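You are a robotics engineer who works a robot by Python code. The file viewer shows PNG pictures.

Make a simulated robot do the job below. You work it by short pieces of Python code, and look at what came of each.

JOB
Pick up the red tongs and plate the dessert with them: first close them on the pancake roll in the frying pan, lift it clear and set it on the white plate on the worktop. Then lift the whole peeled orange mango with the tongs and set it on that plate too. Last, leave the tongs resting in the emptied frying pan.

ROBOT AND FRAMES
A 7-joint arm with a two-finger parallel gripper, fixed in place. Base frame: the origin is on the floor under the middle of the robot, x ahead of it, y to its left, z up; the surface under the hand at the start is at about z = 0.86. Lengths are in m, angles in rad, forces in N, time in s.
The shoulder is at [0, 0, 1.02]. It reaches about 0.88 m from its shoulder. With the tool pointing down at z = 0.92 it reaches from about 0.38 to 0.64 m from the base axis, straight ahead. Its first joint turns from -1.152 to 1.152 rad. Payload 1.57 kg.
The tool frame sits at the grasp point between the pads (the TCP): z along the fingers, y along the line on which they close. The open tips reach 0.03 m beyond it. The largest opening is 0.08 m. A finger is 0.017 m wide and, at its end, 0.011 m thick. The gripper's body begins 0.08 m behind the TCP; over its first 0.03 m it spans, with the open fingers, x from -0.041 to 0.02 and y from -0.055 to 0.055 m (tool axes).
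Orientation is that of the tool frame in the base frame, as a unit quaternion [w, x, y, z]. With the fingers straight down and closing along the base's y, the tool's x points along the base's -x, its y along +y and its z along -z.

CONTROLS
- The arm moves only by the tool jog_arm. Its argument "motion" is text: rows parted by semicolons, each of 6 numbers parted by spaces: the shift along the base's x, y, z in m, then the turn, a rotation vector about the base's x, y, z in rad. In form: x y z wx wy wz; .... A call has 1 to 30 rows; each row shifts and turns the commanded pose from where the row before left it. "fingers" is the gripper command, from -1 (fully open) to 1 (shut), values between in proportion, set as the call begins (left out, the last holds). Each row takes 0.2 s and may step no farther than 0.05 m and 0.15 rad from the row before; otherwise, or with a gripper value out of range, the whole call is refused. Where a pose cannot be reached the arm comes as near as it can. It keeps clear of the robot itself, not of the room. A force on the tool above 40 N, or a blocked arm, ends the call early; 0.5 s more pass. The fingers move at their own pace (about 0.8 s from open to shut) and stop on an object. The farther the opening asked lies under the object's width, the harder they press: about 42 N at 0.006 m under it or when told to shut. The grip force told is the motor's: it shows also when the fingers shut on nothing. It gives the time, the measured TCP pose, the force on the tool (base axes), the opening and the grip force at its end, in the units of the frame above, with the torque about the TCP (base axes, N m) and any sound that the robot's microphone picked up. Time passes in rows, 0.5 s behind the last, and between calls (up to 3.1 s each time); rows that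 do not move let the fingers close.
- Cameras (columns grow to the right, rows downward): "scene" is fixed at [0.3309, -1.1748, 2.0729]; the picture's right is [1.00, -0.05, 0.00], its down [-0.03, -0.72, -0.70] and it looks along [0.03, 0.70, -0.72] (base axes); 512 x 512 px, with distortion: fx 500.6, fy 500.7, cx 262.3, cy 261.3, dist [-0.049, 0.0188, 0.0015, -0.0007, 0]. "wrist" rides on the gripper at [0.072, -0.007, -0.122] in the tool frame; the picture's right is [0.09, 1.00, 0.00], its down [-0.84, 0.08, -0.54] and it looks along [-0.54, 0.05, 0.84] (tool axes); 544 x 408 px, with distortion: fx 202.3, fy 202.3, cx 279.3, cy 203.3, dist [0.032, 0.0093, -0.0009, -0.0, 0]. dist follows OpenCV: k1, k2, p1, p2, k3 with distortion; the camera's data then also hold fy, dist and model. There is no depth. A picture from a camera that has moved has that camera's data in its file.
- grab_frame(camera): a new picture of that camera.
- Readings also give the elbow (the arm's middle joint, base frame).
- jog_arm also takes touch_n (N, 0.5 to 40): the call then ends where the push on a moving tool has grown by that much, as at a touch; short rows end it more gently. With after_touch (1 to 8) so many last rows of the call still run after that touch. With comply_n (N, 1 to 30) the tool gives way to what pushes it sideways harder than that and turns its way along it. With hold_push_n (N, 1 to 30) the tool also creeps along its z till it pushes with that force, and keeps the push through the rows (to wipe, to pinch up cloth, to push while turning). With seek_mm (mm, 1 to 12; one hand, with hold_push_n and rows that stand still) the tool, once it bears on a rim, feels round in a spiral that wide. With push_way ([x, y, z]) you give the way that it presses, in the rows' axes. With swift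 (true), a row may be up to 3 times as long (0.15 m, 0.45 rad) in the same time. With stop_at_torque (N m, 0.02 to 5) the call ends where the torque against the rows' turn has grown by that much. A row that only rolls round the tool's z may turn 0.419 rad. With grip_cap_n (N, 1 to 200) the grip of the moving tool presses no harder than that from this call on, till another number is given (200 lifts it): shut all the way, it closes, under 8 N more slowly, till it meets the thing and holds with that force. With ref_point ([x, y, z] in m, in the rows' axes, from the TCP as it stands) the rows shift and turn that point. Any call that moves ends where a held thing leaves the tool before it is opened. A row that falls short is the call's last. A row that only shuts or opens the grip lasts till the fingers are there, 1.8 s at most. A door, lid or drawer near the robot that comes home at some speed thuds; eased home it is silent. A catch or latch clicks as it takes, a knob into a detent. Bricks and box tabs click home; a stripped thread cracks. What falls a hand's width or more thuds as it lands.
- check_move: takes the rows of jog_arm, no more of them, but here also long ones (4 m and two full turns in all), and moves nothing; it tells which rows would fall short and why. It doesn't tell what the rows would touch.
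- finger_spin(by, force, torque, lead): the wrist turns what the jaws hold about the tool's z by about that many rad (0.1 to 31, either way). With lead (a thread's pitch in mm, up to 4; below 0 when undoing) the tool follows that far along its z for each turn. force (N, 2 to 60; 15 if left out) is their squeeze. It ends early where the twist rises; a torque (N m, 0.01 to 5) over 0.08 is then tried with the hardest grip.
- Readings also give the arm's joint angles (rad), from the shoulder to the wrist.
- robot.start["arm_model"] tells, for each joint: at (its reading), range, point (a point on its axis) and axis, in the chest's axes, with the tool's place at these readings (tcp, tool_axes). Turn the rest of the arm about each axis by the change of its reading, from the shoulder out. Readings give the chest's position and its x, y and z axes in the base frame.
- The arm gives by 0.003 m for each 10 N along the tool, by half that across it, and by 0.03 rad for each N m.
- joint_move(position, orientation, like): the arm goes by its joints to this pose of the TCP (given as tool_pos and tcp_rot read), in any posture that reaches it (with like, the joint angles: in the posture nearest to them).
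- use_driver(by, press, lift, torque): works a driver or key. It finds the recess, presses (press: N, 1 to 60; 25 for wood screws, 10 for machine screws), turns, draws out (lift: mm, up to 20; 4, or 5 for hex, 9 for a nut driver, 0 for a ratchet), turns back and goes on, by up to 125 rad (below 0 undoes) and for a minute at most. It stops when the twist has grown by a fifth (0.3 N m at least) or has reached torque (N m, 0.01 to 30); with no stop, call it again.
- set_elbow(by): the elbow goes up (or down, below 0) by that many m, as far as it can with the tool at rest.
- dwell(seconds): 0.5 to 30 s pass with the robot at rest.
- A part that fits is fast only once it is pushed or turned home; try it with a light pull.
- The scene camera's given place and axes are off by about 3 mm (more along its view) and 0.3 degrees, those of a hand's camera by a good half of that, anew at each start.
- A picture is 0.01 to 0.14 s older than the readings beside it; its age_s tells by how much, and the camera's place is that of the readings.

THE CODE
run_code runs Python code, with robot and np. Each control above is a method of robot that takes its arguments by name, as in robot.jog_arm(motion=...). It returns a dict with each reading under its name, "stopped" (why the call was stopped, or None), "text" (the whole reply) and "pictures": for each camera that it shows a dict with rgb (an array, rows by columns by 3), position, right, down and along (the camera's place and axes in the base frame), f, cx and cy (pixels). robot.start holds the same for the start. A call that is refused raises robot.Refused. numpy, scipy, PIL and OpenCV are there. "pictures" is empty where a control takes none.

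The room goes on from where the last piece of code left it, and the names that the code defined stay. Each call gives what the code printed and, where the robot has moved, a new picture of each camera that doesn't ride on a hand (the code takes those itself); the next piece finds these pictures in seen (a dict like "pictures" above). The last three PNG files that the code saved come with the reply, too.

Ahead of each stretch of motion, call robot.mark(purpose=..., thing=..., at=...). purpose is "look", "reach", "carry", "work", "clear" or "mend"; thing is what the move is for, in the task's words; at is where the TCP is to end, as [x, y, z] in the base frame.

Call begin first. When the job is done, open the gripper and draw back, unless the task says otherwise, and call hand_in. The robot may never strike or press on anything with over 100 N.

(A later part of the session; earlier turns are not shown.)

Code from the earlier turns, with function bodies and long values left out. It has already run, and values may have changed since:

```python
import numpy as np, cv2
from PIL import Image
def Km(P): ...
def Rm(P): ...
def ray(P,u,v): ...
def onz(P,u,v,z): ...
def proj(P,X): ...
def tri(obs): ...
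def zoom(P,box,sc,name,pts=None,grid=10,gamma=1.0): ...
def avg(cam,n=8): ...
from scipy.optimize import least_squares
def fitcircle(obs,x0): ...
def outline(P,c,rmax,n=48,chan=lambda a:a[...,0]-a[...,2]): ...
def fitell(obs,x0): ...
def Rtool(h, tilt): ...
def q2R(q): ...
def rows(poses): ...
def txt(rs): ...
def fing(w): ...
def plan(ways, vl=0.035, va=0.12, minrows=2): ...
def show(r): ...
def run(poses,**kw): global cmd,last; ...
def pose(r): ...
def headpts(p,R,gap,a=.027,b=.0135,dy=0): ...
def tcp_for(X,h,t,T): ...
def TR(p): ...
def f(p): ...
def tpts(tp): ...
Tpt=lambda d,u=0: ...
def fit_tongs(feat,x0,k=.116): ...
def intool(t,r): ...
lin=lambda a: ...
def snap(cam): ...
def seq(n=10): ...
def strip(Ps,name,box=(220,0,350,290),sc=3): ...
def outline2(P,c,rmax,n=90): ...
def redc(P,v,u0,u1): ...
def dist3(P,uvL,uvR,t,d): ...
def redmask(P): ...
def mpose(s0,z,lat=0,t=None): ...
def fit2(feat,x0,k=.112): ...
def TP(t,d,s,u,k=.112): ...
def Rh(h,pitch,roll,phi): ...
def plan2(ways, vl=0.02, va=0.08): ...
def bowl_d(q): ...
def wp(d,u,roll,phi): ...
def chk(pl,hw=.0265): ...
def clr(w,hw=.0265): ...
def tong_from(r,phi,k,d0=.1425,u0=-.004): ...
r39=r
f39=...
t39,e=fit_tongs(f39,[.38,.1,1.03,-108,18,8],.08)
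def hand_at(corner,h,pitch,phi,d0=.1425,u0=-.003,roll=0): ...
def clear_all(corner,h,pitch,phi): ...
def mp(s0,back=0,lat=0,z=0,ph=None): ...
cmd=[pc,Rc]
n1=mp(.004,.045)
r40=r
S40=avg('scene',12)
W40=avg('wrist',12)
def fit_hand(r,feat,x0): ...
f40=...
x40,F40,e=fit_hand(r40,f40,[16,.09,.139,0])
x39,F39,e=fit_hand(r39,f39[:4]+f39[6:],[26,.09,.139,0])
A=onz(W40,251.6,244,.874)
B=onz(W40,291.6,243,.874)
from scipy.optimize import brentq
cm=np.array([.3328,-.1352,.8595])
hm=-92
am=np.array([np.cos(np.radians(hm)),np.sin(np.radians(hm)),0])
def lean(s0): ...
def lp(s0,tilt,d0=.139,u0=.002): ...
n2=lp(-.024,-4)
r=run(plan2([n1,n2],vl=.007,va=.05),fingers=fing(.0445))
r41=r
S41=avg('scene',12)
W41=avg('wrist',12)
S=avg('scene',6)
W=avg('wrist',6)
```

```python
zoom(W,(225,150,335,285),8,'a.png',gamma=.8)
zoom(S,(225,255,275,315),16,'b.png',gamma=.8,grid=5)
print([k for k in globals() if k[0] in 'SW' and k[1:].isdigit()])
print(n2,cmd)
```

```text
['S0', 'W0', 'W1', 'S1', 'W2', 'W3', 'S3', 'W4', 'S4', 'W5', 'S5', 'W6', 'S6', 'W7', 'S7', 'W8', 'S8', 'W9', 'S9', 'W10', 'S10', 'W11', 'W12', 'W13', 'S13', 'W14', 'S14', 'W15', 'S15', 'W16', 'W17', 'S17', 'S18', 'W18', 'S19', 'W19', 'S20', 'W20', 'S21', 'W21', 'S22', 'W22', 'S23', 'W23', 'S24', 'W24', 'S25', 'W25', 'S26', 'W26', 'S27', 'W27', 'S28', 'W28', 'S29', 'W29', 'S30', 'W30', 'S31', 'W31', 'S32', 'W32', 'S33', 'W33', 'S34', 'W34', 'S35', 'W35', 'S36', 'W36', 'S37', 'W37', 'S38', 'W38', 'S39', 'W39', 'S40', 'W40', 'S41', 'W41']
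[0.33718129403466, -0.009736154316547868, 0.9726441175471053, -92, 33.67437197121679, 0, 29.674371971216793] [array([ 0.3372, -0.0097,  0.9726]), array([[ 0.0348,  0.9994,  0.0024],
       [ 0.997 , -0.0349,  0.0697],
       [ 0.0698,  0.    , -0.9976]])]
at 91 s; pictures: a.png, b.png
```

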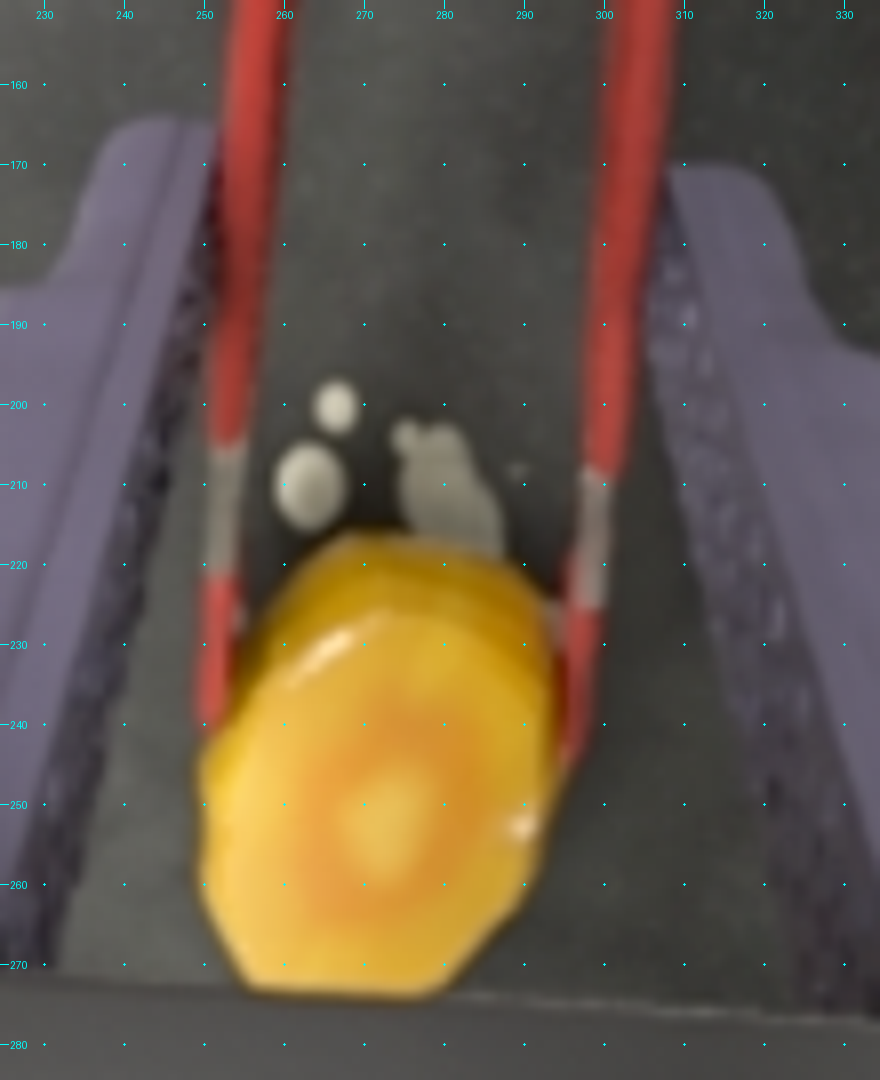

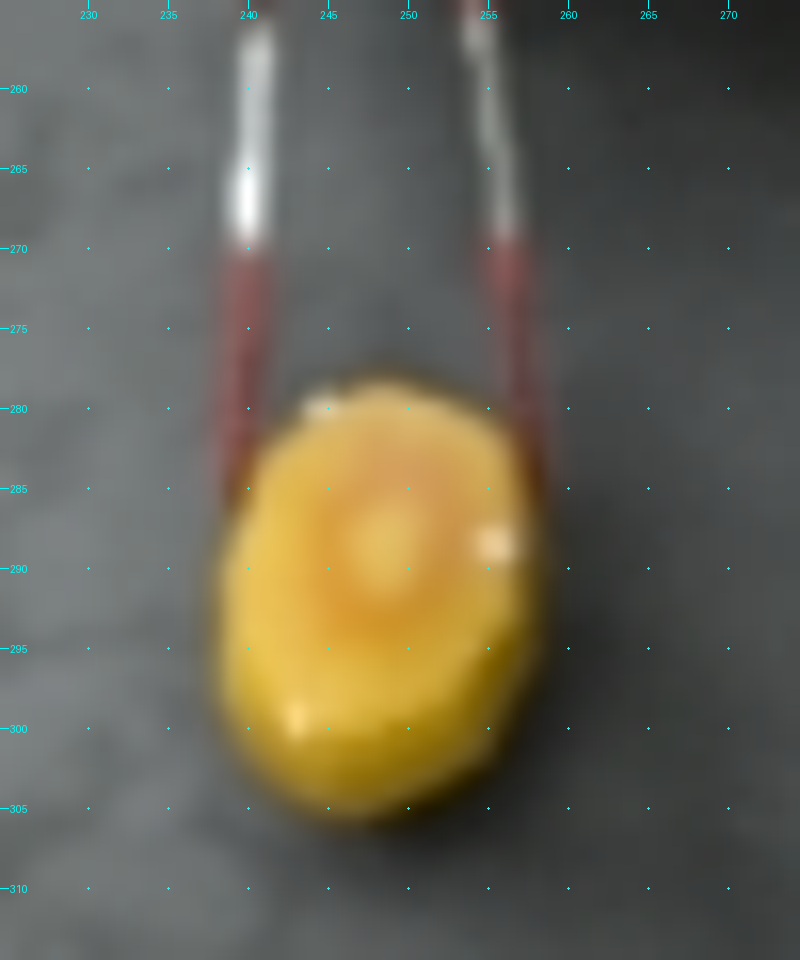

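```python
print(tri([(W,272,252),(S,248.5,288.7)]))
sp=[onz(W,u,v,.8595) for u,v in[(263,210),(266.5,200),(280,210)]];print(sp)
ims=[]
for nm in ['S0','S20','S30','S35','S38','S41']:
    P=globals()[nm]; ims.append(np.array(Image.fromarray(P['rgb']).crop((225,255,275,315)).resize((300,360),Image.BICUBIC)))
Image.fromarray(np.vstack([np.hstack(ims[:3]),np.hstack(ims[3:])])).save('a.png')
ims=[]
for nm in ['W0','W33','W35','W37','W39','W40']:
    P=globals()[nm]; u,v=proj(P,[.333,-.1,.87])[0]; u=int(u);v=int(v); print(nm,u,v,P['position'])
    ims.append(np.array(Image.fromarray(P['rgb']).crop((u-50,v-60,u+50,v+60)).resize((400,480),Image.BICUBIC)))
Image.fromarray(np.vstack([np.hstack(ims[:3]),np.hstack(ims[3:])])).save('b.png')
```

```text
(array([ 0.3351, -0.1415,  0.8861]), [0.0009, 0.0009])
[array([ 0.319 , -0.0902,  0.8595]), array([ 0.3234, -0.0744,  0.8595]), array([ 0.3425, -0.089 ,  0.8595])]
W0 358 154 [ 0.2011 -0.2818  1.2925]
W33 274 222 [0.3631 0.1209 1.1322]
W35 277 238 [0.3491 0.0982 1.1127]
W37 275 192 [0.3492 0.0797 1.1243]
W39 275 178 [0.3562 0.09   1.1131]
W40 273 222 [0.3275 0.0584 1.1268]
at 91 s; pictures: a.png, b.png
```

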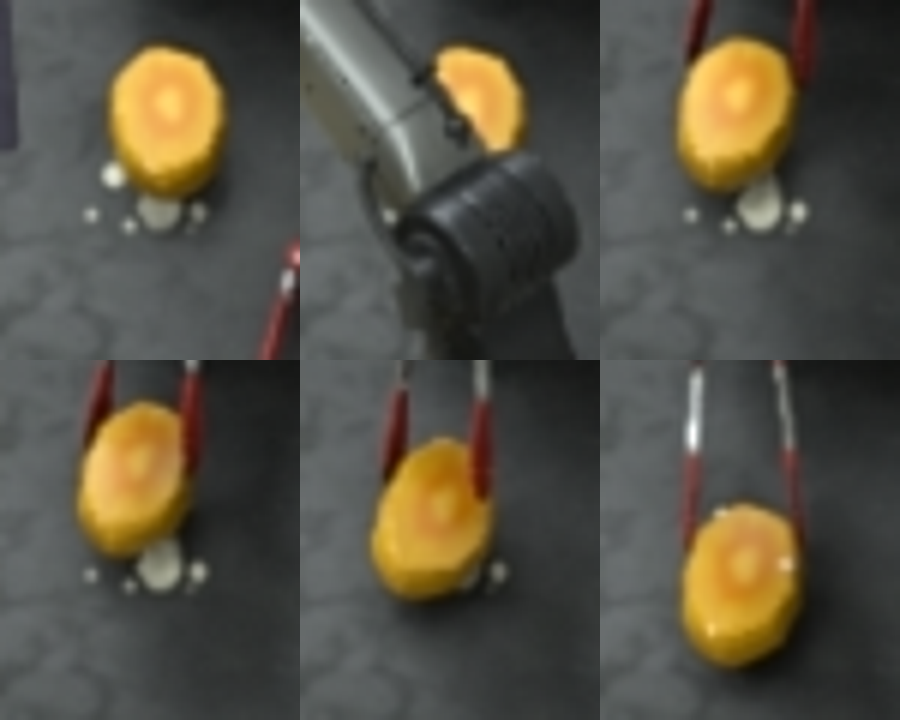

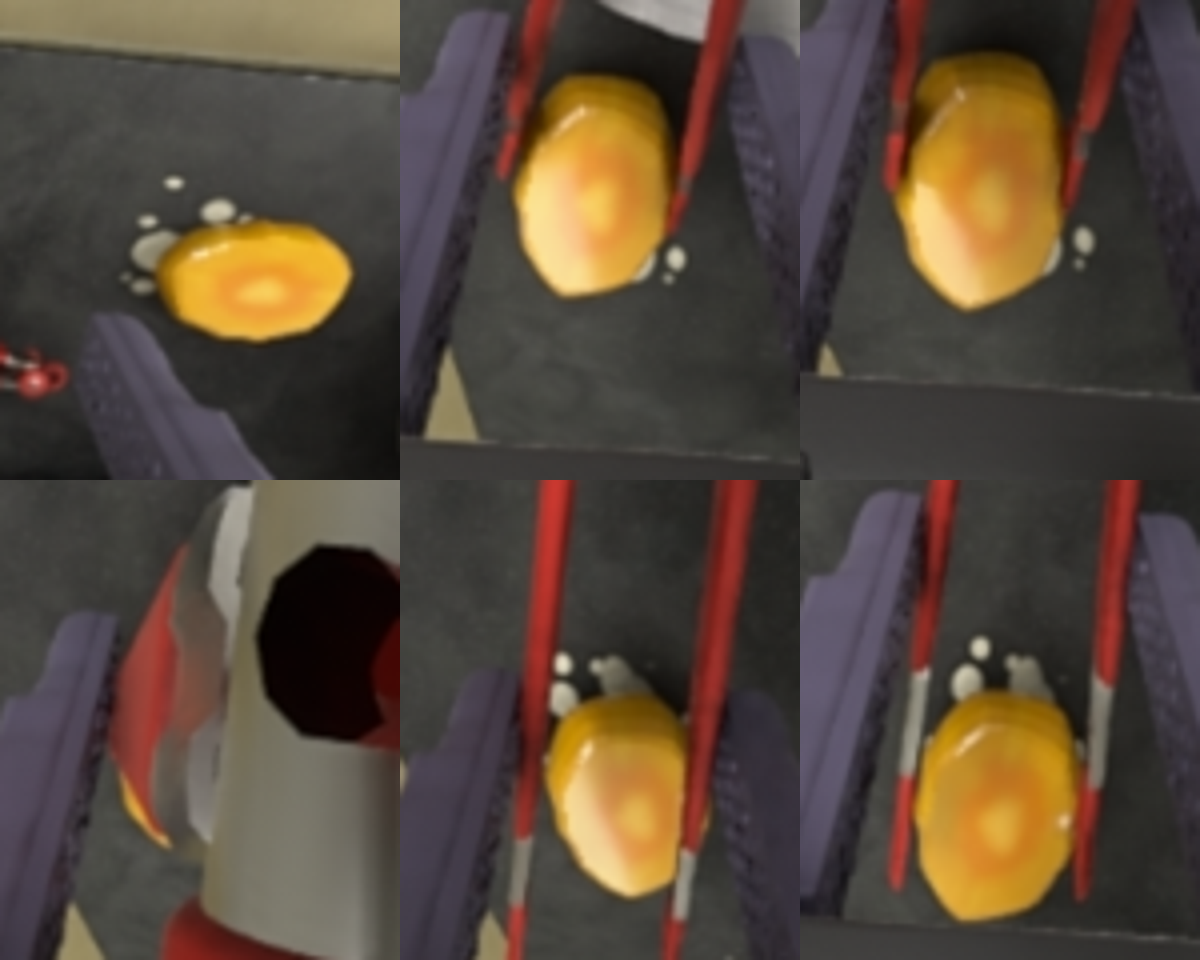

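```python
print([(round(P['f']),uv,q) for P,uv,q in f40]); print(x40)
f41=[(W,(252.7,205),(.161,-1,.008)),(W,(299,208.3),(.161,1,.008)),(W,(251.7,221.5),(.207,-1,.006)),(W,(298.3,225),(.207,1,.006)),
(S,(240.5,256),(.161,-1,.008)),(S,(254,255.5),(.161,1,.008)),(S,(239.9,269.7),(.207,-1,.006)),(S,(256,269.3),(.207,1,.006))]
x41,F41,res=fit_hand(r41,f41,[30,.1,.139,.002]);print(x41,res)
for q in[(.264,-1,-.014),(.264,1,-.014),(.264,-1,.014),(.264,1,.014),(0,0,0)]: print(q,F41(*q))
print([(round(d,2),round(bowl_d(F41(d,1,-.011)),4)) for d in np.arange(0,.12,.01)])
zoom(W,(225,150,335,285),8,'a.png',gamma=.8,pts=proj(W,[F41(d,s,u) for d in(.207,.264) for s in(-1,1) for u in(-.014,.014)]))
zoom(S,(225,245,275,315),14,'b.png',gamma=.8,grid=5,pts=proj(S,[F41(d,s,u) for d in(.207,.264) for s in(-1,1) for u in(-.014,.014)]))
```

```text
[(202, (252.7, 209.3), (0.161, -1, 0.011)), (202, (298.7, 212.5), (0.161, 1, 0.011)), (202, (246.5, 264), (0.258, -1, 0.012)), (202, (292.7, 266.7), (0.258, 1, 0.012)), (501, (240, 246), (0.161, -1, 0.008)), (501, (252.7, 245.3), (0.161, 1, 0.008)), (501, (238.9, 259.7), (0.207, -1, 0.005)), (501, (254.4, 259.3), (0.207, 1, 0.005)), (501, (237.8, 276.3), (0.264, -1, 0)), (501, (256, 276), (0.264, 1, 0))]
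[11.7733  0.0911  0.1393  0.004  -0.0004  0.0017]
[29.0957  0.1027  0.1348  0.0028 -0.0015  0.046 ] [ 0.  -0.2  0.1  0.2  0.2  0.  -0.1  0.  -0.3 -0.5 -0.1 -0.  -0.5  0.1
  0.2  0.4]
(0.264, -1, -0.014) [ 0.3045 -0.1146  0.8587]
(0.264, 1, -0.014) [ 0.3697 -0.1171  0.8587]
(0.264, -1, 0.014) [ 0.304  -0.13    0.8821]
(0.264, 1, 0.014) [ 0.3691 -0.1325  0.8821]
(0, 0, 0) [0.3331 0.0976 1.0151]
[(np.float64(0.0), np.float64(0.0294)), (np.float64(0.01), np.float64(0.0239)), (np.float64(0.02), np.float64(0.0184)), (np.float64(0.03), np.float64(0.013)), (np.float64(0.04), np.float64(0.0075)), (np.float64(0.05), np.float64(0.002)), (np.float64(0.06), np.float64(0.0034)), (np.float64(0.07), np.float64(0.0096)), (np.float64(0.08), np.float64(0.0161)), (np.float64(0.09), np.float64(0.0228)), (np.float64(0.1), np.float64(0.0298)), (np.float64(0.11), np.float64(0.0368))]
at 91 s; pictures: a.png, b.png
```

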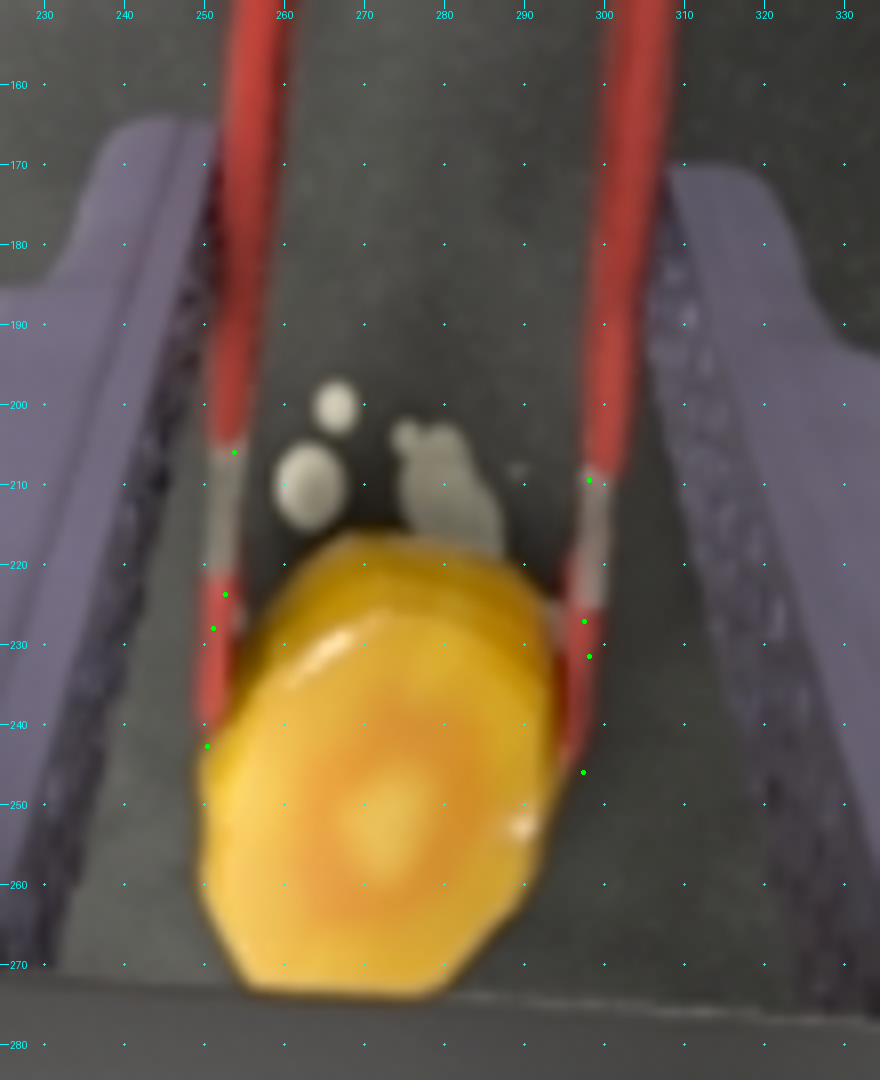

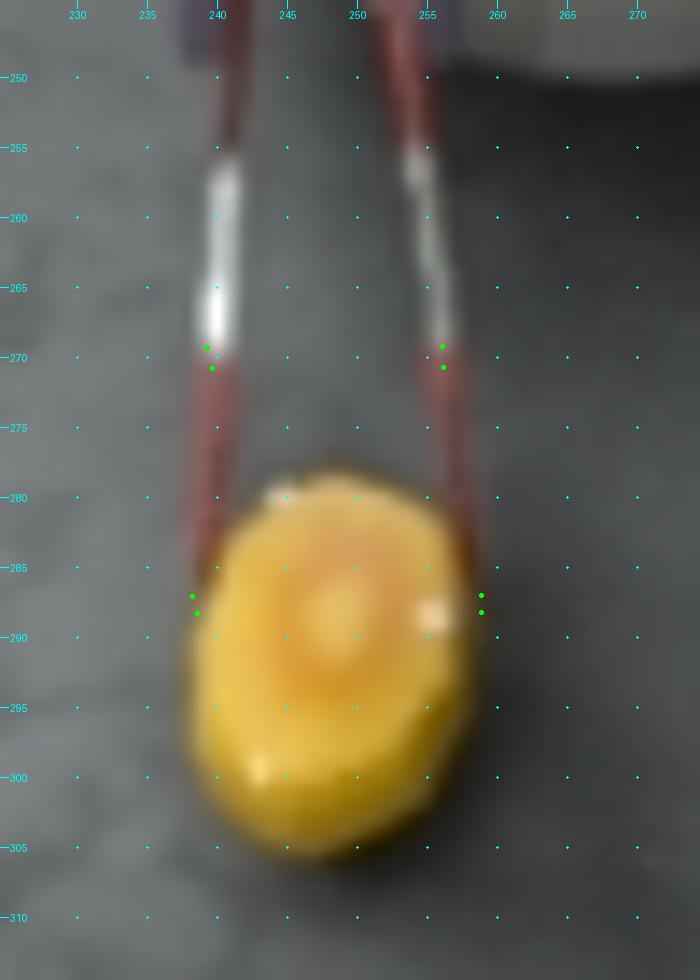

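```python
for z in(.875,.882):
    L=[onz(W,u,v,z) for u,v in[(254.5,234),(251.5,240),(249.3,246),(249.3,253),(249.5,261),(255,272)]]
    Rr=[onz(W,u,v,z) for u,v in[(292.5,226),(293.8,234),(294.5,243),(293,251),(290.7,261),(279,273)]]
    print(z,np.array(L)[:,:2].round(4).tolist(),np.array(Rr)[:,:2].round(4).tolist())
    print('heads',onz(W,250.8,238,z),onz(W,295.8,243,z))
    print('S',[onz(S,u,v,z)[:2].round(4).tolist() for u,v in[(238.2,292),(238.2,298),(258.3,288),(258.3,293)]])
for s in(-.02,-.01,0,.008,.012,.02):
    pt_=lean(s); w,hg,T=hand_at(cm+s*am,hm,pt_,20)
    dd=np.arange(0,.14,.002); print(s,(cm+s*am)[:2],round(pt_,1),dd[np.argmin([bowl_d(hg+T@[d,.0075+.11*d,-.011]) for d in dd])],np.round(lp(s,-4),4))
```

```text
0.875 [[0.3089, -0.1202], [0.3047, -0.1309], [0.3015, -0.142], [0.3013, -0.1552], [0.3014, -0.171], [0.3097, -0.1936]] [[0.3602, -0.104], [0.3632, -0.1173], [0.3657, -0.1331], [0.3649, -0.1481], [0.3632, -0.1678], [0.3471, -0.1939]]
heads [ 0.3037 -0.1274  0.875 ] [ 0.3675 -0.133   0.875 ]
S [[0.3032, -0.1441], [0.3029, -0.1687], [0.3671, -0.1304], [0.3663, -0.1512]]
0.882 [[0.3096, -0.1148], [0.3055, -0.1252], [0.3024, -0.1359], [0.3023, -0.1487], [0.3024, -0.164], [0.3104, -0.1859]] [[0.3593, -0.0991], [0.3622, -0.112], [0.3646, -0.1273], [0.3638, -0.1418], [0.3622, -0.1609], [0.3466, -0.1862]]
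heads [ 0.3046 -0.1218  0.882 ] [ 0.3664 -0.1272  0.882 ]
S [[0.3034, -0.1501], [0.3031, -0.1745], [0.3669, -0.1365], [0.3661, -0.1571]]
-0.02 [ 0.3335 -0.1152] 32.9 0.058 [  0.3371  -0.0127   0.9714 -92.      32.9292   0.      28.9292]
-0.01 [ 0.3331 -0.1252] 31.3 0.05 [  0.3368  -0.0204   0.9687 -92.      31.3304   0.      27.3304]
0 [ 0.3328 -0.1352] 30.0 0.04 [  0.3365  -0.0286   0.9663 -92.      29.9708   0.      25.9708]
0.008 [ 0.3325 -0.1432] 28.8 0.032 [  0.3363  -0.0351   0.9643 -92.      28.8296   0.      24.8296]
0.012 [ 0.3324 -0.1472] 28.3 0.028 [  0.3362  -0.0384   0.9634 -92.      28.2927   0.      24.2927]
0.02 [ 0.3321 -0.1552] 27.5 0.022 [  0.3359  -0.0454   0.9619 -92.      27.4993   0.      23.4993]
at 91 s; pictures: none, as the robot has not moved
```

```python
cm=np.array([.3315,-.1352,.8595])
g1=lp(.008,-4); robot.mark(purpose='reach',thing='peeled mango',at=[float(v) for v in g1[:3]])
g0=list(n2); g0[0]-=.0018; g0[2]-=.001
r42=run(plan2([n2,g0],.001,.08),fingers=fing(.0475))
W42=avg('wrist',4);S42=avg('scene',4)
zoom(W42,(225,150,335,285),8,'a.png',gamma=.8)
Image.fromarray(W42['rgb']).resize((1088,816),Image.BICUBIC).save('b.png')
```

```text
time: 92.1
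tool_pos: [0.3351, -0.0094, 0.9718]
tcp_rot: [-0.024, 0.719, 0.694, 0.025]
ft_force: [1.2, -0.5, -1.0]
ft_torque: [-0.01, 0.01, -0.01]
gripper_width: 0.0481
finger_force: 0.0
joint angles: [0.075, -0.056, 0.504, 1.824, 0.093, 0.871, 1.471]
elbow: [0.0976, -0.0092, 1.3574]
joints allow a turn about the tool's z of: [1.396, -4.363]
chest position: [-0.0004, -0.0001, 1.0202]
chest axes: [[1.0, 0.0, 0.0], [0.0, 1.0, 0.0], [0.0, 0.0, 1.0]]
err [-0.0003  0.0003  0.0002] [-0.0005 -0.0002 -0.0005]
at 92 s; pictures: scene, a.png, b.png
```

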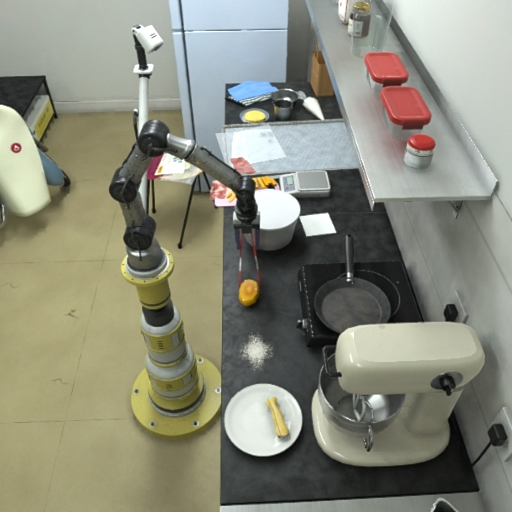

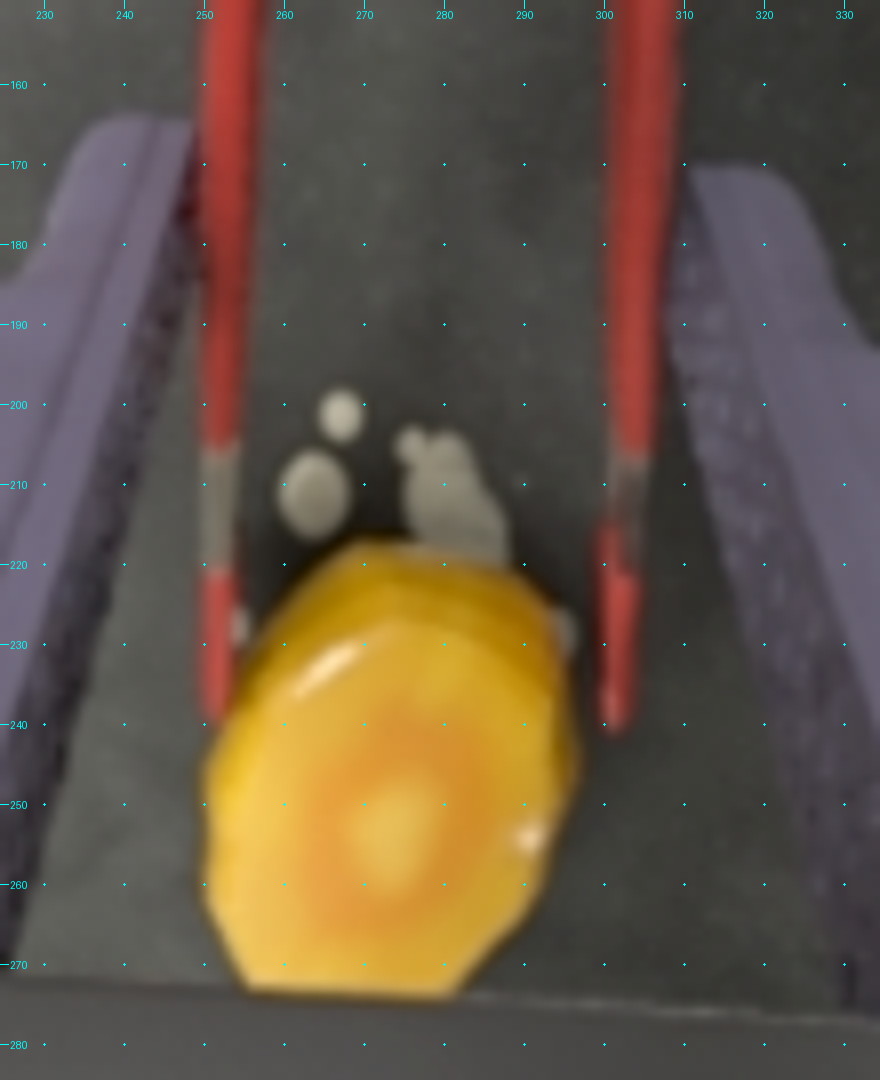

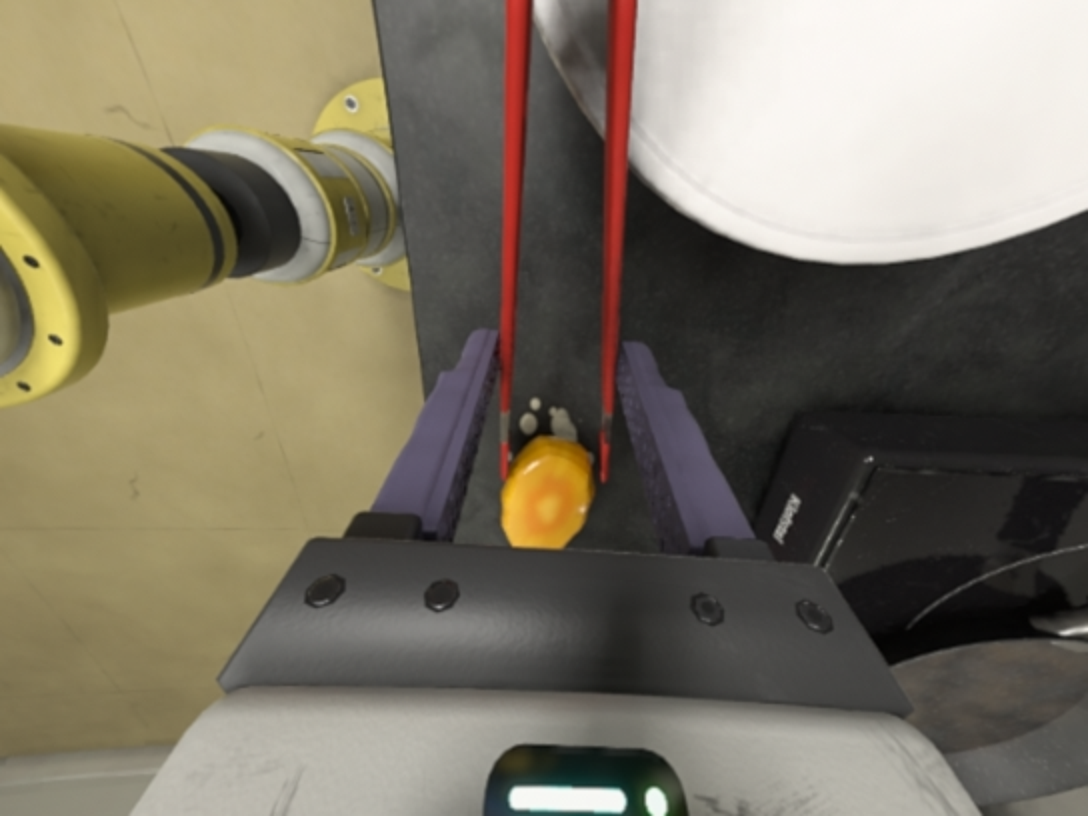

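```python
zoom(S42,(225,225,275,315),11,'b.png',gamma=.8,grid=5)
zoom(W42,(225,0,345,120),8,'a.png',gamma=.8)
```

```text
at 92 s; pictures: b.png, a.png
```

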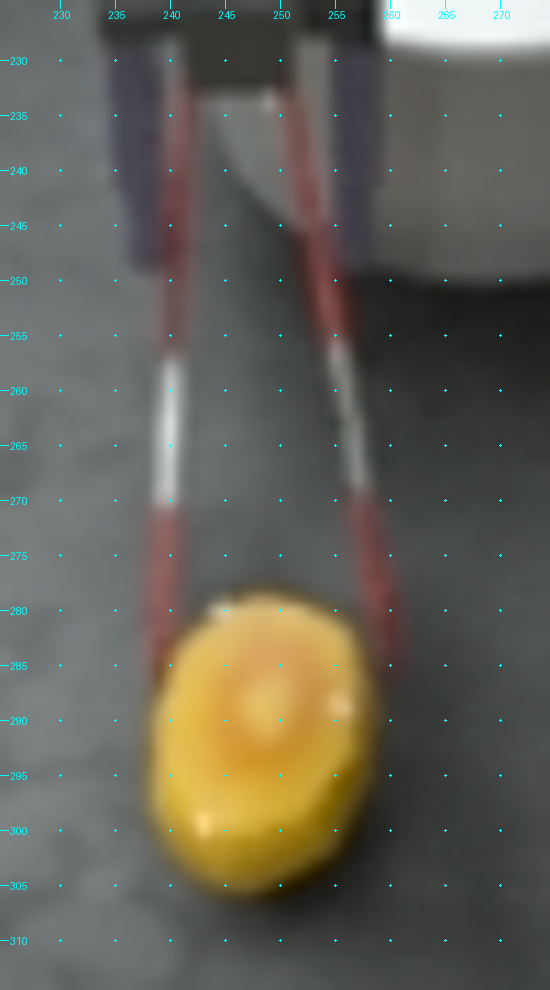

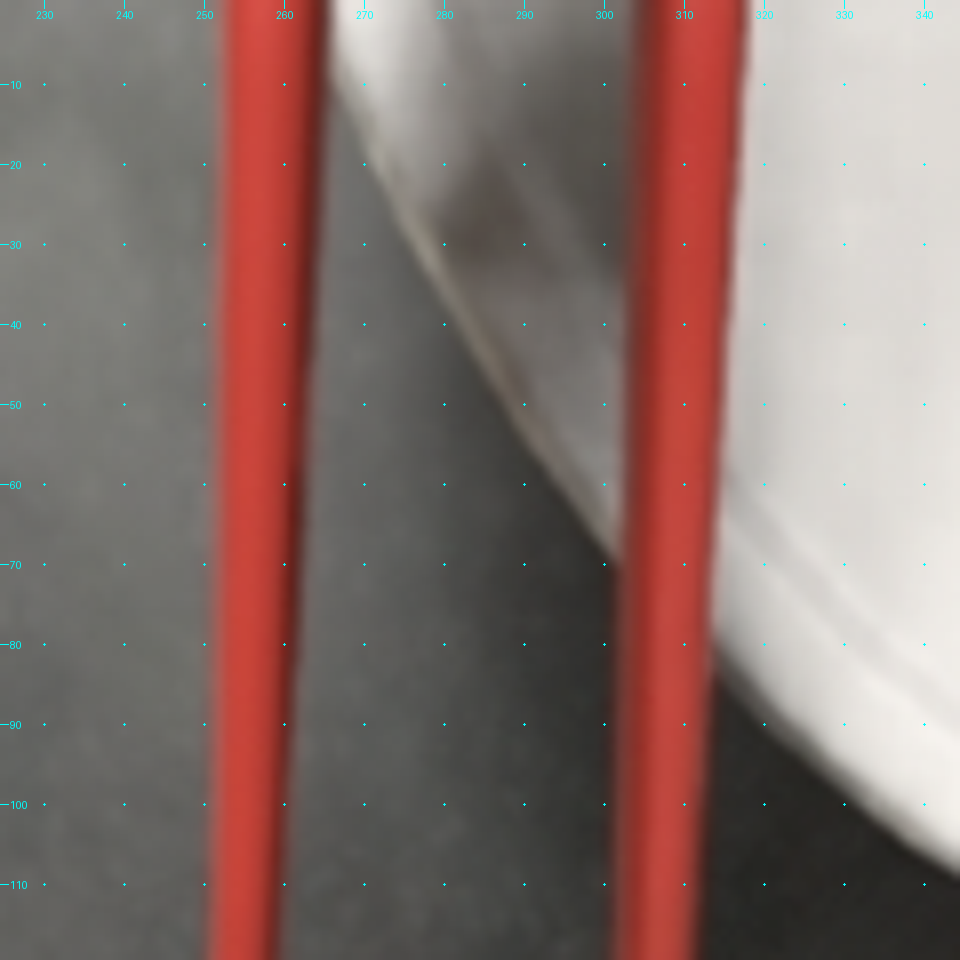

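```python
f42=[(W42,(251.8,205.3),(.161,-1,.008)),(W42,(303.2,206),(.161,1,.008)),(W42,(251.6,221),(.207,-1,.006)),(W42,(302.6,221.5),(.207,1,.006)),
(W42,(251.8,239.5),(.261,-1,.012)),(W42,(301.2,241),(.261,1,.012)),
(S42,(240.1,256.7),(.161,-1,.008)),(S42,(255.2,255.6),(.161,1,.008)),(S42,(239.6,270.2),(.207,-1,.006)),(S42,(257.5,269.2),(.207,1,.006))]
t42,res=fit_tongs(f42,t39[:6]);print(t42,np.degrees(t42[3:6]),res)
for q in[(.264,-1,-.014),(.264,1,-.014),(.264,-1,.014),(.264,1,.014),(0,0,0)]: print(q,TP(t42,*q))
print([(round(d,2),round(bowl_d(TP(t42,d,1,-.011)),4)) for d in np.arange(0,.09,.01)])
intool(t42,r42)
print(proj(W42,[TP(t42,d,s,0) for d in(.03,.04,.05,.1) for s in(-1,1)]))
for h,pt in[(-89,28),(-92,29),(-97,31.5)]:
    for ph in(55,62,67): print(h,pt,ph,clear_all([.335,-.143,.8595],h,pt,ph))
```

```text
[  0.3304   0.0963   1.0165 -88.0277  34.3391   0.3195   0.1144] [-5043.6132  1967.4878    18.308 ] [ 0.7 -0.2 -0.5  0.   0.3  0.1 -0.4  0.5 -0.8  0.2  0.9 -0.5 -0.3 -0.4
 -0.4 -0.2 -0.5  0.1 -0.3  0.1  0.2]
(0.264, -1, -0.014) [ 0.3026 -0.1147  0.8558]
(0.264, 1, -0.014) [ 0.3728 -0.1125  0.8561]
(0.264, -1, 0.014) [ 0.303  -0.1305  0.8789]
(0.264, 1, 0.014) [ 0.3731 -0.1283  0.8793]
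(0, 0, 0) [0.3304 0.0963 1.0165]
[(np.float64(0.0), np.float64(0.0309)), (np.float64(0.01), np.float64(0.0253)), (np.float64(0.02), np.float64(0.0196)), (np.float64(0.03), np.float64(0.014)), (np.float64(0.04), np.float64(0.0084)), (np.float64(0.05), np.float64(0.0027)), (np.float64(0.06), np.float64(0.004)), (np.float64(0.07), np.float64(0.0099)), (np.float64(0.08), np.float64(0.016))]
hingeT [ 0.1083 -0.0084 -0.0372] phi 30.432362991144796 d at front edge 0.13573078571027142 z there 0.03138858892743214 tipT [-0.1189  0.0067  0.0963]
[[259.6372  35.1046]
 [305.8886  36.5414]
 [258.6538  63.8261]
 [305.1108  65.1682]
 [257.8326  86.766 ]
 [304.52    88.0344]
 [255.1726 156.3415]
 [302.8727 157.3894]]
-89 28 55 [-3, 37, 35]
-89 28 62 [-3, 19, 25]
-89 28 67 [-3, 5, 17]
-92 29 55 [-3, 42, 38]
-92 29 62 [-3, 23, 28]
-92 29 67 [-3, 9, 21]
-97 31.5 55 [3, 52, 49]
-97 31.5 62 [3, 34, 37]
-97 31.5 67 [3, 21, 29]
at 92 s; pictures: none, as the robot has not moved
```

```python
ga=list(g0); ga[1]-=.003; ga[2]-=.0012; ga[3]=-96.5
gb=list(g0); gb[1]-=.020; gb[2]-=.0068; gb[0]-=.0005; gb[3]=-97.5
robot.mark(purpose='reach',thing='peeled mango',at=[float(v) for v in gb[:3]])
r43=run(plan2([g0,ga,gb],.003,.04))
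W43=avg('wrist',4);S43=avg('scene',4)
zoom(W43,(225,150,335,285),8,'a.png',gamma=.8)
Image.fromarray(W43['rgb']).resize((1088,816),Image.BICUBIC).save('b.png')
zoom(S43,(225,225,275,315),11,'c.png',gamma=.8,grid=5)
```

```text
time: 94.4
tool_pos: [0.3354, -0.0306, 0.9655]
tcp_rot: [-0.025, 0.751, 0.659, 0.028]
ft_force: [0.4, 1.0, -0.1]
ft_torque: [0.05, 0.01, 0.0]
gripper_width: 0.0477
finger_force: 1.7
joint angles: [0.138, -0.051, 0.515, 1.831, 0.098, 0.848, 1.499]
elbow: [0.0968, -0.0138, 1.3549]
joints allow a turn about the tool's z of: [1.396, -4.363]
chest position: [-0.0004, -0.0001, 1.0202]
chest axes: [[1.0, 0.0, 0.0], [0.0, 1.0, 0.0], [0.0, 0.0, 1.0]]
err [ 0.0005 -0.0009  0.0007] [ 0.0053 -0.      0.0006]
at 94 s; pictures: scene, a.png, b.png, c.png
```

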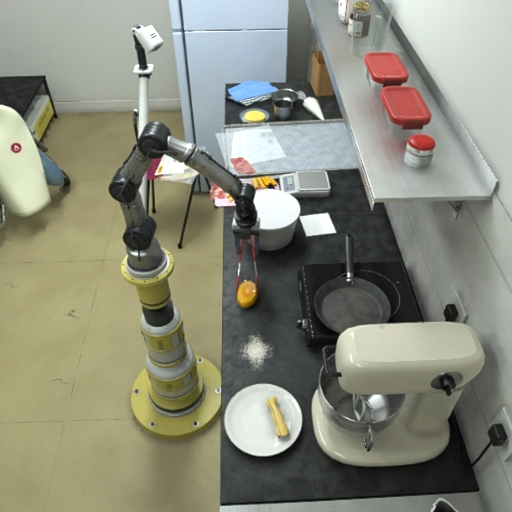

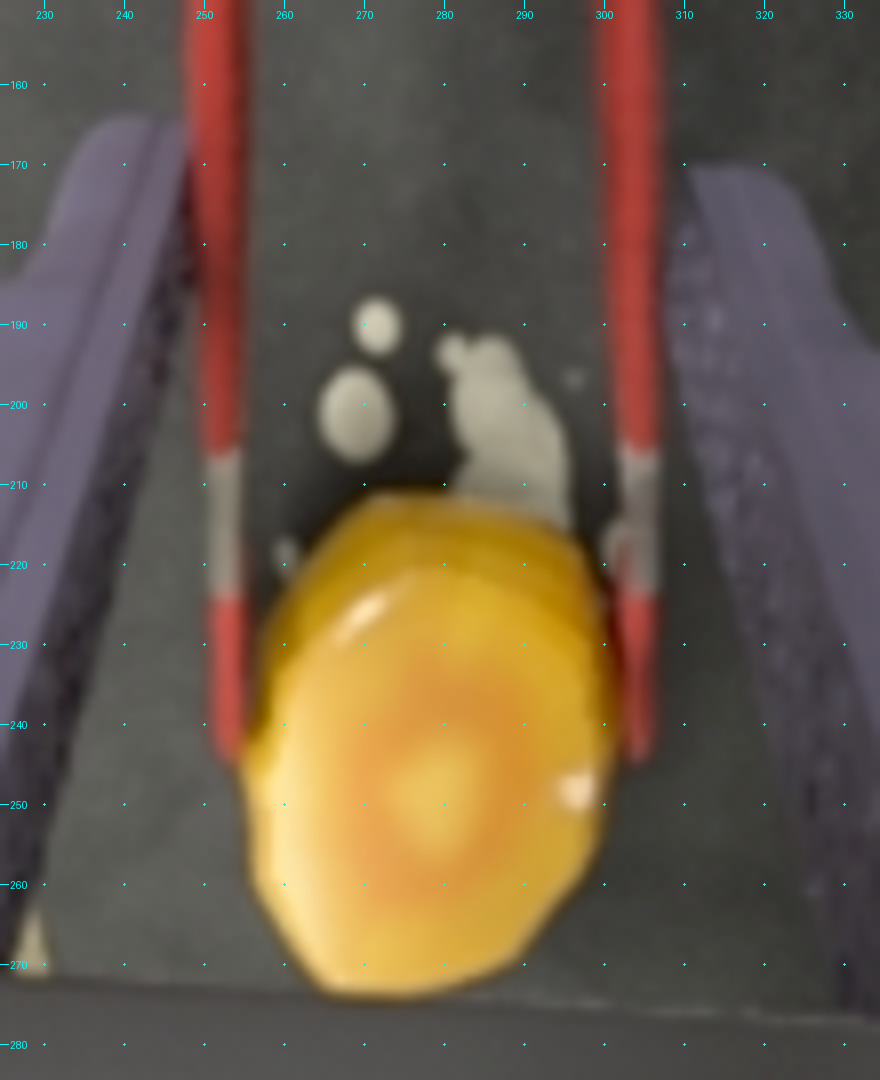

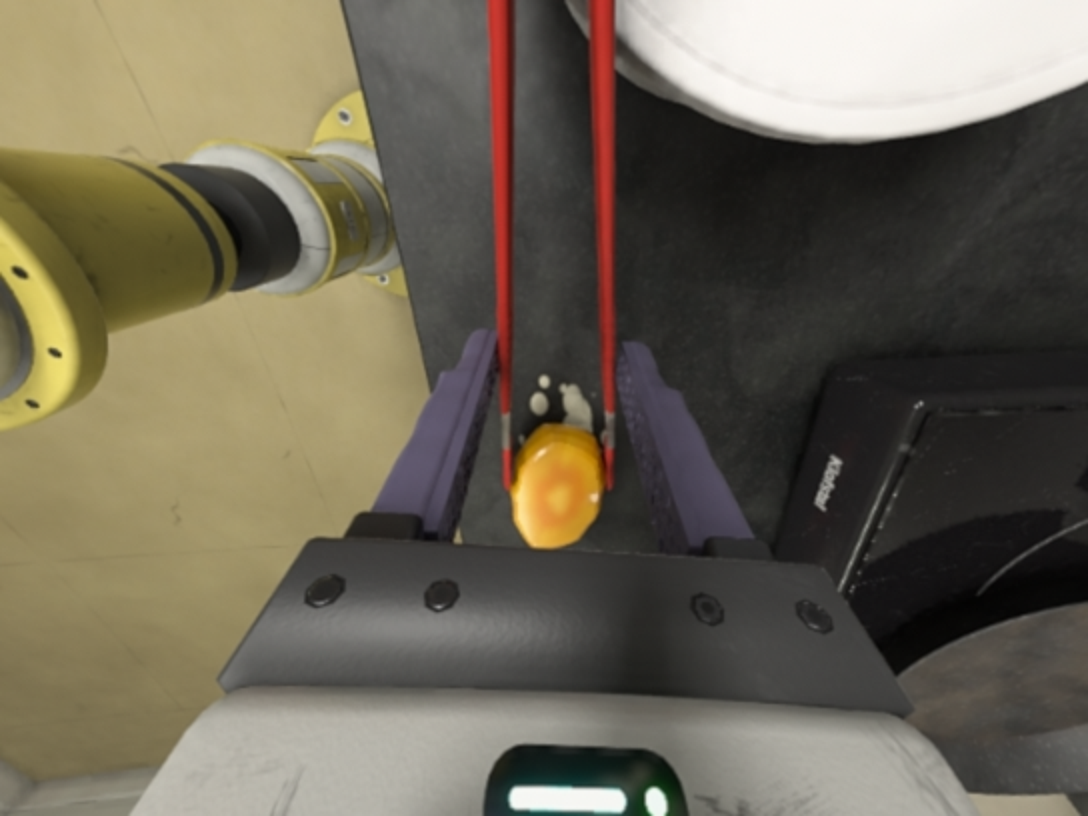

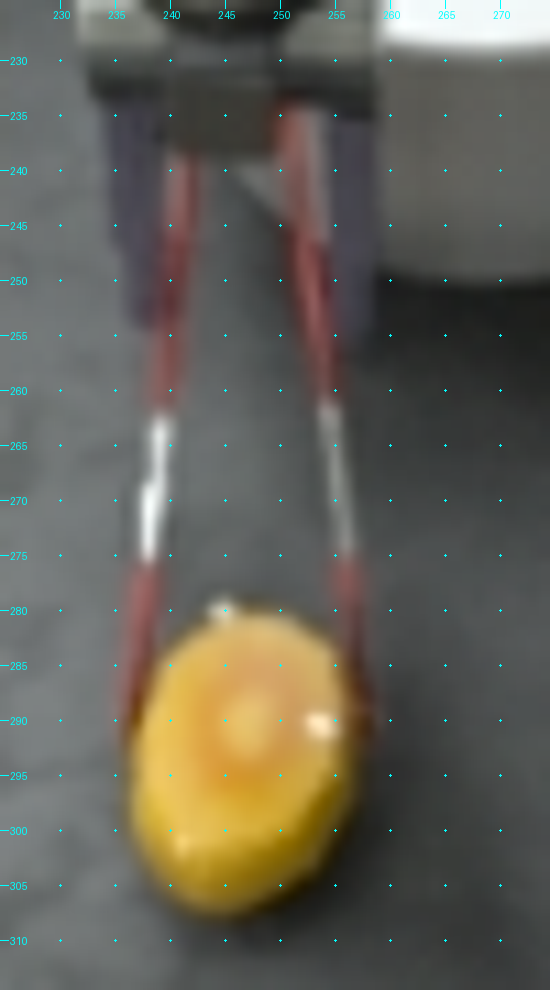

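```python
f43=[(W43,(252.3,206),(.161,-1,.008)),(W43,(304.3,206.2),(.161,1,.008)),(W43,(252.6,223.8),(.207,-1,.006)),(W43,(304.3,223.8),(.207,1,.006)),
(W43,(253,245),(.261,-1,.012)),(W43,(304.2,244.7),(.261,1,.012)),
(S43,(239.2,262.2),(.161,-1,.008)),(S43,(254.3,261.4),(.161,1,.008)),(S43,(237.8,275.7),(.207,-1,.006)),(S43,(256,275.2),(.207,1,.006))]
t43,res=fit_tongs(f43,t42[:6]);print(t43,res)
for q in[(.264,-1,-.014),(.264,1,-.014),(.264,-1,.014),(.264,1,.014),(0,0,0)]: print(q,TP(t43,*q))
print([(round(d,2),round(bowl_d(TP(t43,d,1,-.011)),4)) for d in np.arange(0,.09,.01)])
intool(t43,r43)
print(tri([(W43,278.5,249),(S43,247,290.3)]))
for z in(.872,.88):
    print(z,[onz(W43,u,v,z)[:2].round(4).tolist() for u,v in[(257.5,229),(255.5,238),(254.8,245),(256,259),(265,273)]],[onz(W43,u,v,z)[:2].round(4).tolist() for u,v in[(296.5,218),(300,228),(301.7,238),(300.5,247),(298.5,256),(289,269)]])
zoom(W43,(240,205,315,280),13,'a.png',gamma=.7,grid=5)
```

```text
[  0.3373   0.0812   1.0028 -92.1487  31.1726   0.3835   0.1152] [ 0.6  0.  -0.4 -0.3  0.2  0.4 -0.1  0.3 -0.6 -0.3  0.6 -0.1 -0.3 -0.5
 -0.3 -0.1 -0.5 -0.  -0.3  0.2  0.2]
(0.264, -1, -0.014) [ 0.2942 -0.1359  0.8539]
(0.264, 1, -0.014) [ 0.3642 -0.1387  0.8543]
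(0.264, -1, 0.014) [ 0.2934 -0.1503  0.8779]
(0.264, 1, 0.014) [ 0.3635 -0.1532  0.8783]
(0, 0, 0) [0.3373 0.0812 1.0028]
[(np.float64(0.0), np.float64(0.0169)), (np.float64(0.01), np.float64(0.0117)), (np.float64(0.02), np.float64(0.0065)), (np.float64(0.03), np.float64(0.0014)), (np.float64(0.04), np.float64(0.0037)), (np.float64(0.05), np.float64(0.0103)), (np.float64(0.06), np.float64(0.0171)), (np.float64(0.07), np.float64(0.0242)), (np.float64(0.08), np.float64(0.0314))]
hingeT [ 0.1136 -0.0127 -0.0288] phi 26.97662913598772 d at front edge 0.13741707758838875 z there 0.03332719818596702 tipT [-0.121   0.0084  0.0906]
(array([ 0.3298, -0.1483,  0.8866]), [0.0013, 0.0013])
0.872 [[0.3015, -0.1252], [0.2974, -0.14], [0.2952, -0.1522], [0.2944, -0.1784], [0.3054, -0.2075]] [[0.3535, -0.1102], [0.3581, -0.1262], [0.3606, -0.1431], [0.3591, -0.159], [0.3563, -0.1757], [0.3421, -0.2009]]
0.88 [[0.3027, -0.1194], [0.2988, -0.1338], [0.2967, -0.1455], [0.2959, -0.1707], [0.3065, -0.1987]] [[0.3528, -0.105], [0.3573, -0.1205], [0.3597, -0.1367], [0.3582, -0.152], [0.3555, -0.1681], [0.3418, -0.1924]]
at 94 s; pictures: a.png
```

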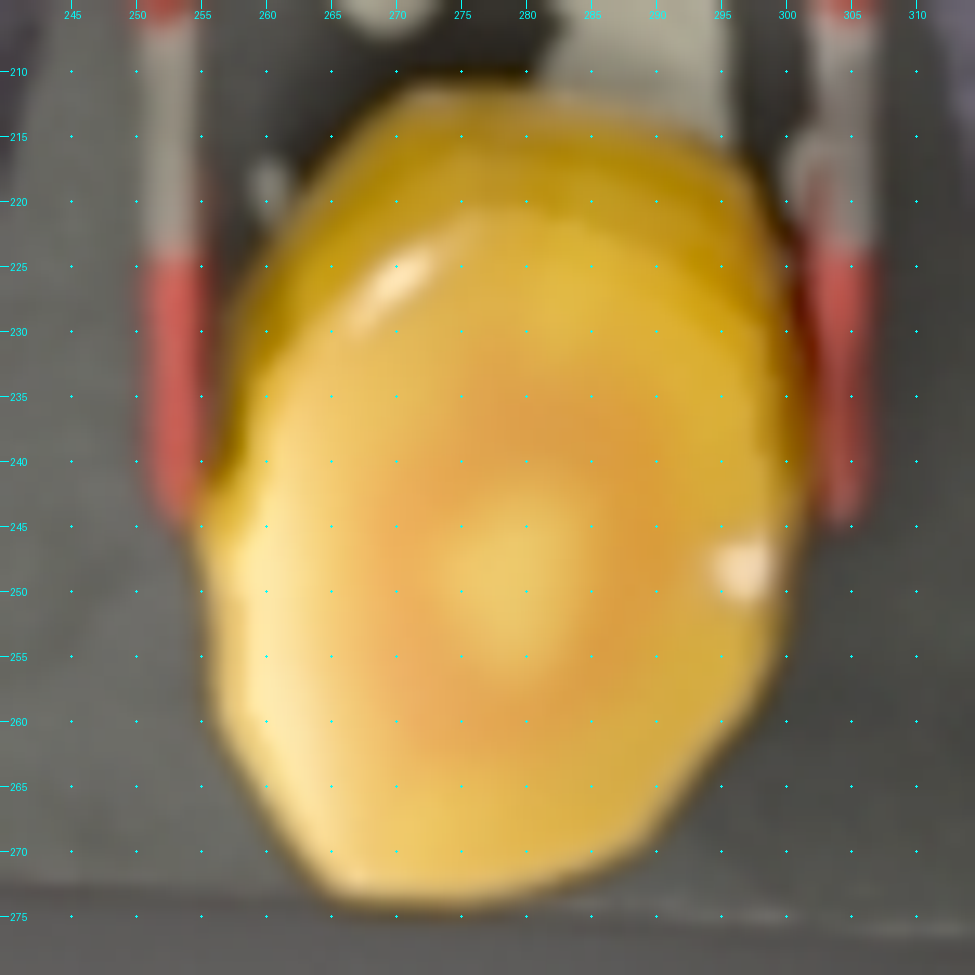

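```python
gc=list(gb); gc[0]+=.004; gc[1]-=.003; gc[2]+=.0008; gc[3]=-100.5
gd=list(gb); gd[0]+=.0055; gd[1]-=.0125; gd[2]-=.0005; gd[3]=-101.5
robot.mark(purpose='reach',thing='peeled mango',at=[float(v) for v in gd[:3]])
r44=run(plan2([gb,gc,gd],.003,.03))
W44=avg('wrist',4);S44=avg('scene',4)
zoom(W44,(225,150,335,285),8,'a.png',gamma=.8)
Image.fromarray(W44['rgb']).resize((1088,816),Image.BICUBIC).save('b.png')
zoom(S44,(225,225,275,315),11,'c.png',gamma=.8,grid=5)
```

```text
time: 96.3
tool_pos: [0.3404, -0.0426, 0.9655]
tcp_rot: [-0.021, 0.774, 0.632, 0.027]
ft_force: [0.4, -0.1, -1.1]
ft_torque: [0.0, 0.01, 0.02]
gripper_width: 0.0477
finger_force: 1.5
joint angles: [0.169, -0.031, 0.511, 1.812, 0.091, 0.852, 1.545]
elbow: [0.1019, -0.0166, 1.3567]
joints allow a turn about the tool's z of: [1.396, -4.538]
chest position: [-0.0004, -0.0001, 1.0202]
chest axes: [[1.0, 0.0, 0.0], [0.0, 1.0, 0.0], [0.0, 0.0, 1.0]]
err [ 0.     -0.0004  0.0012] [-0.0017 -0.0013 -0.0007]
at 96 s; pictures: scene, a.png, b.png, c.png
```

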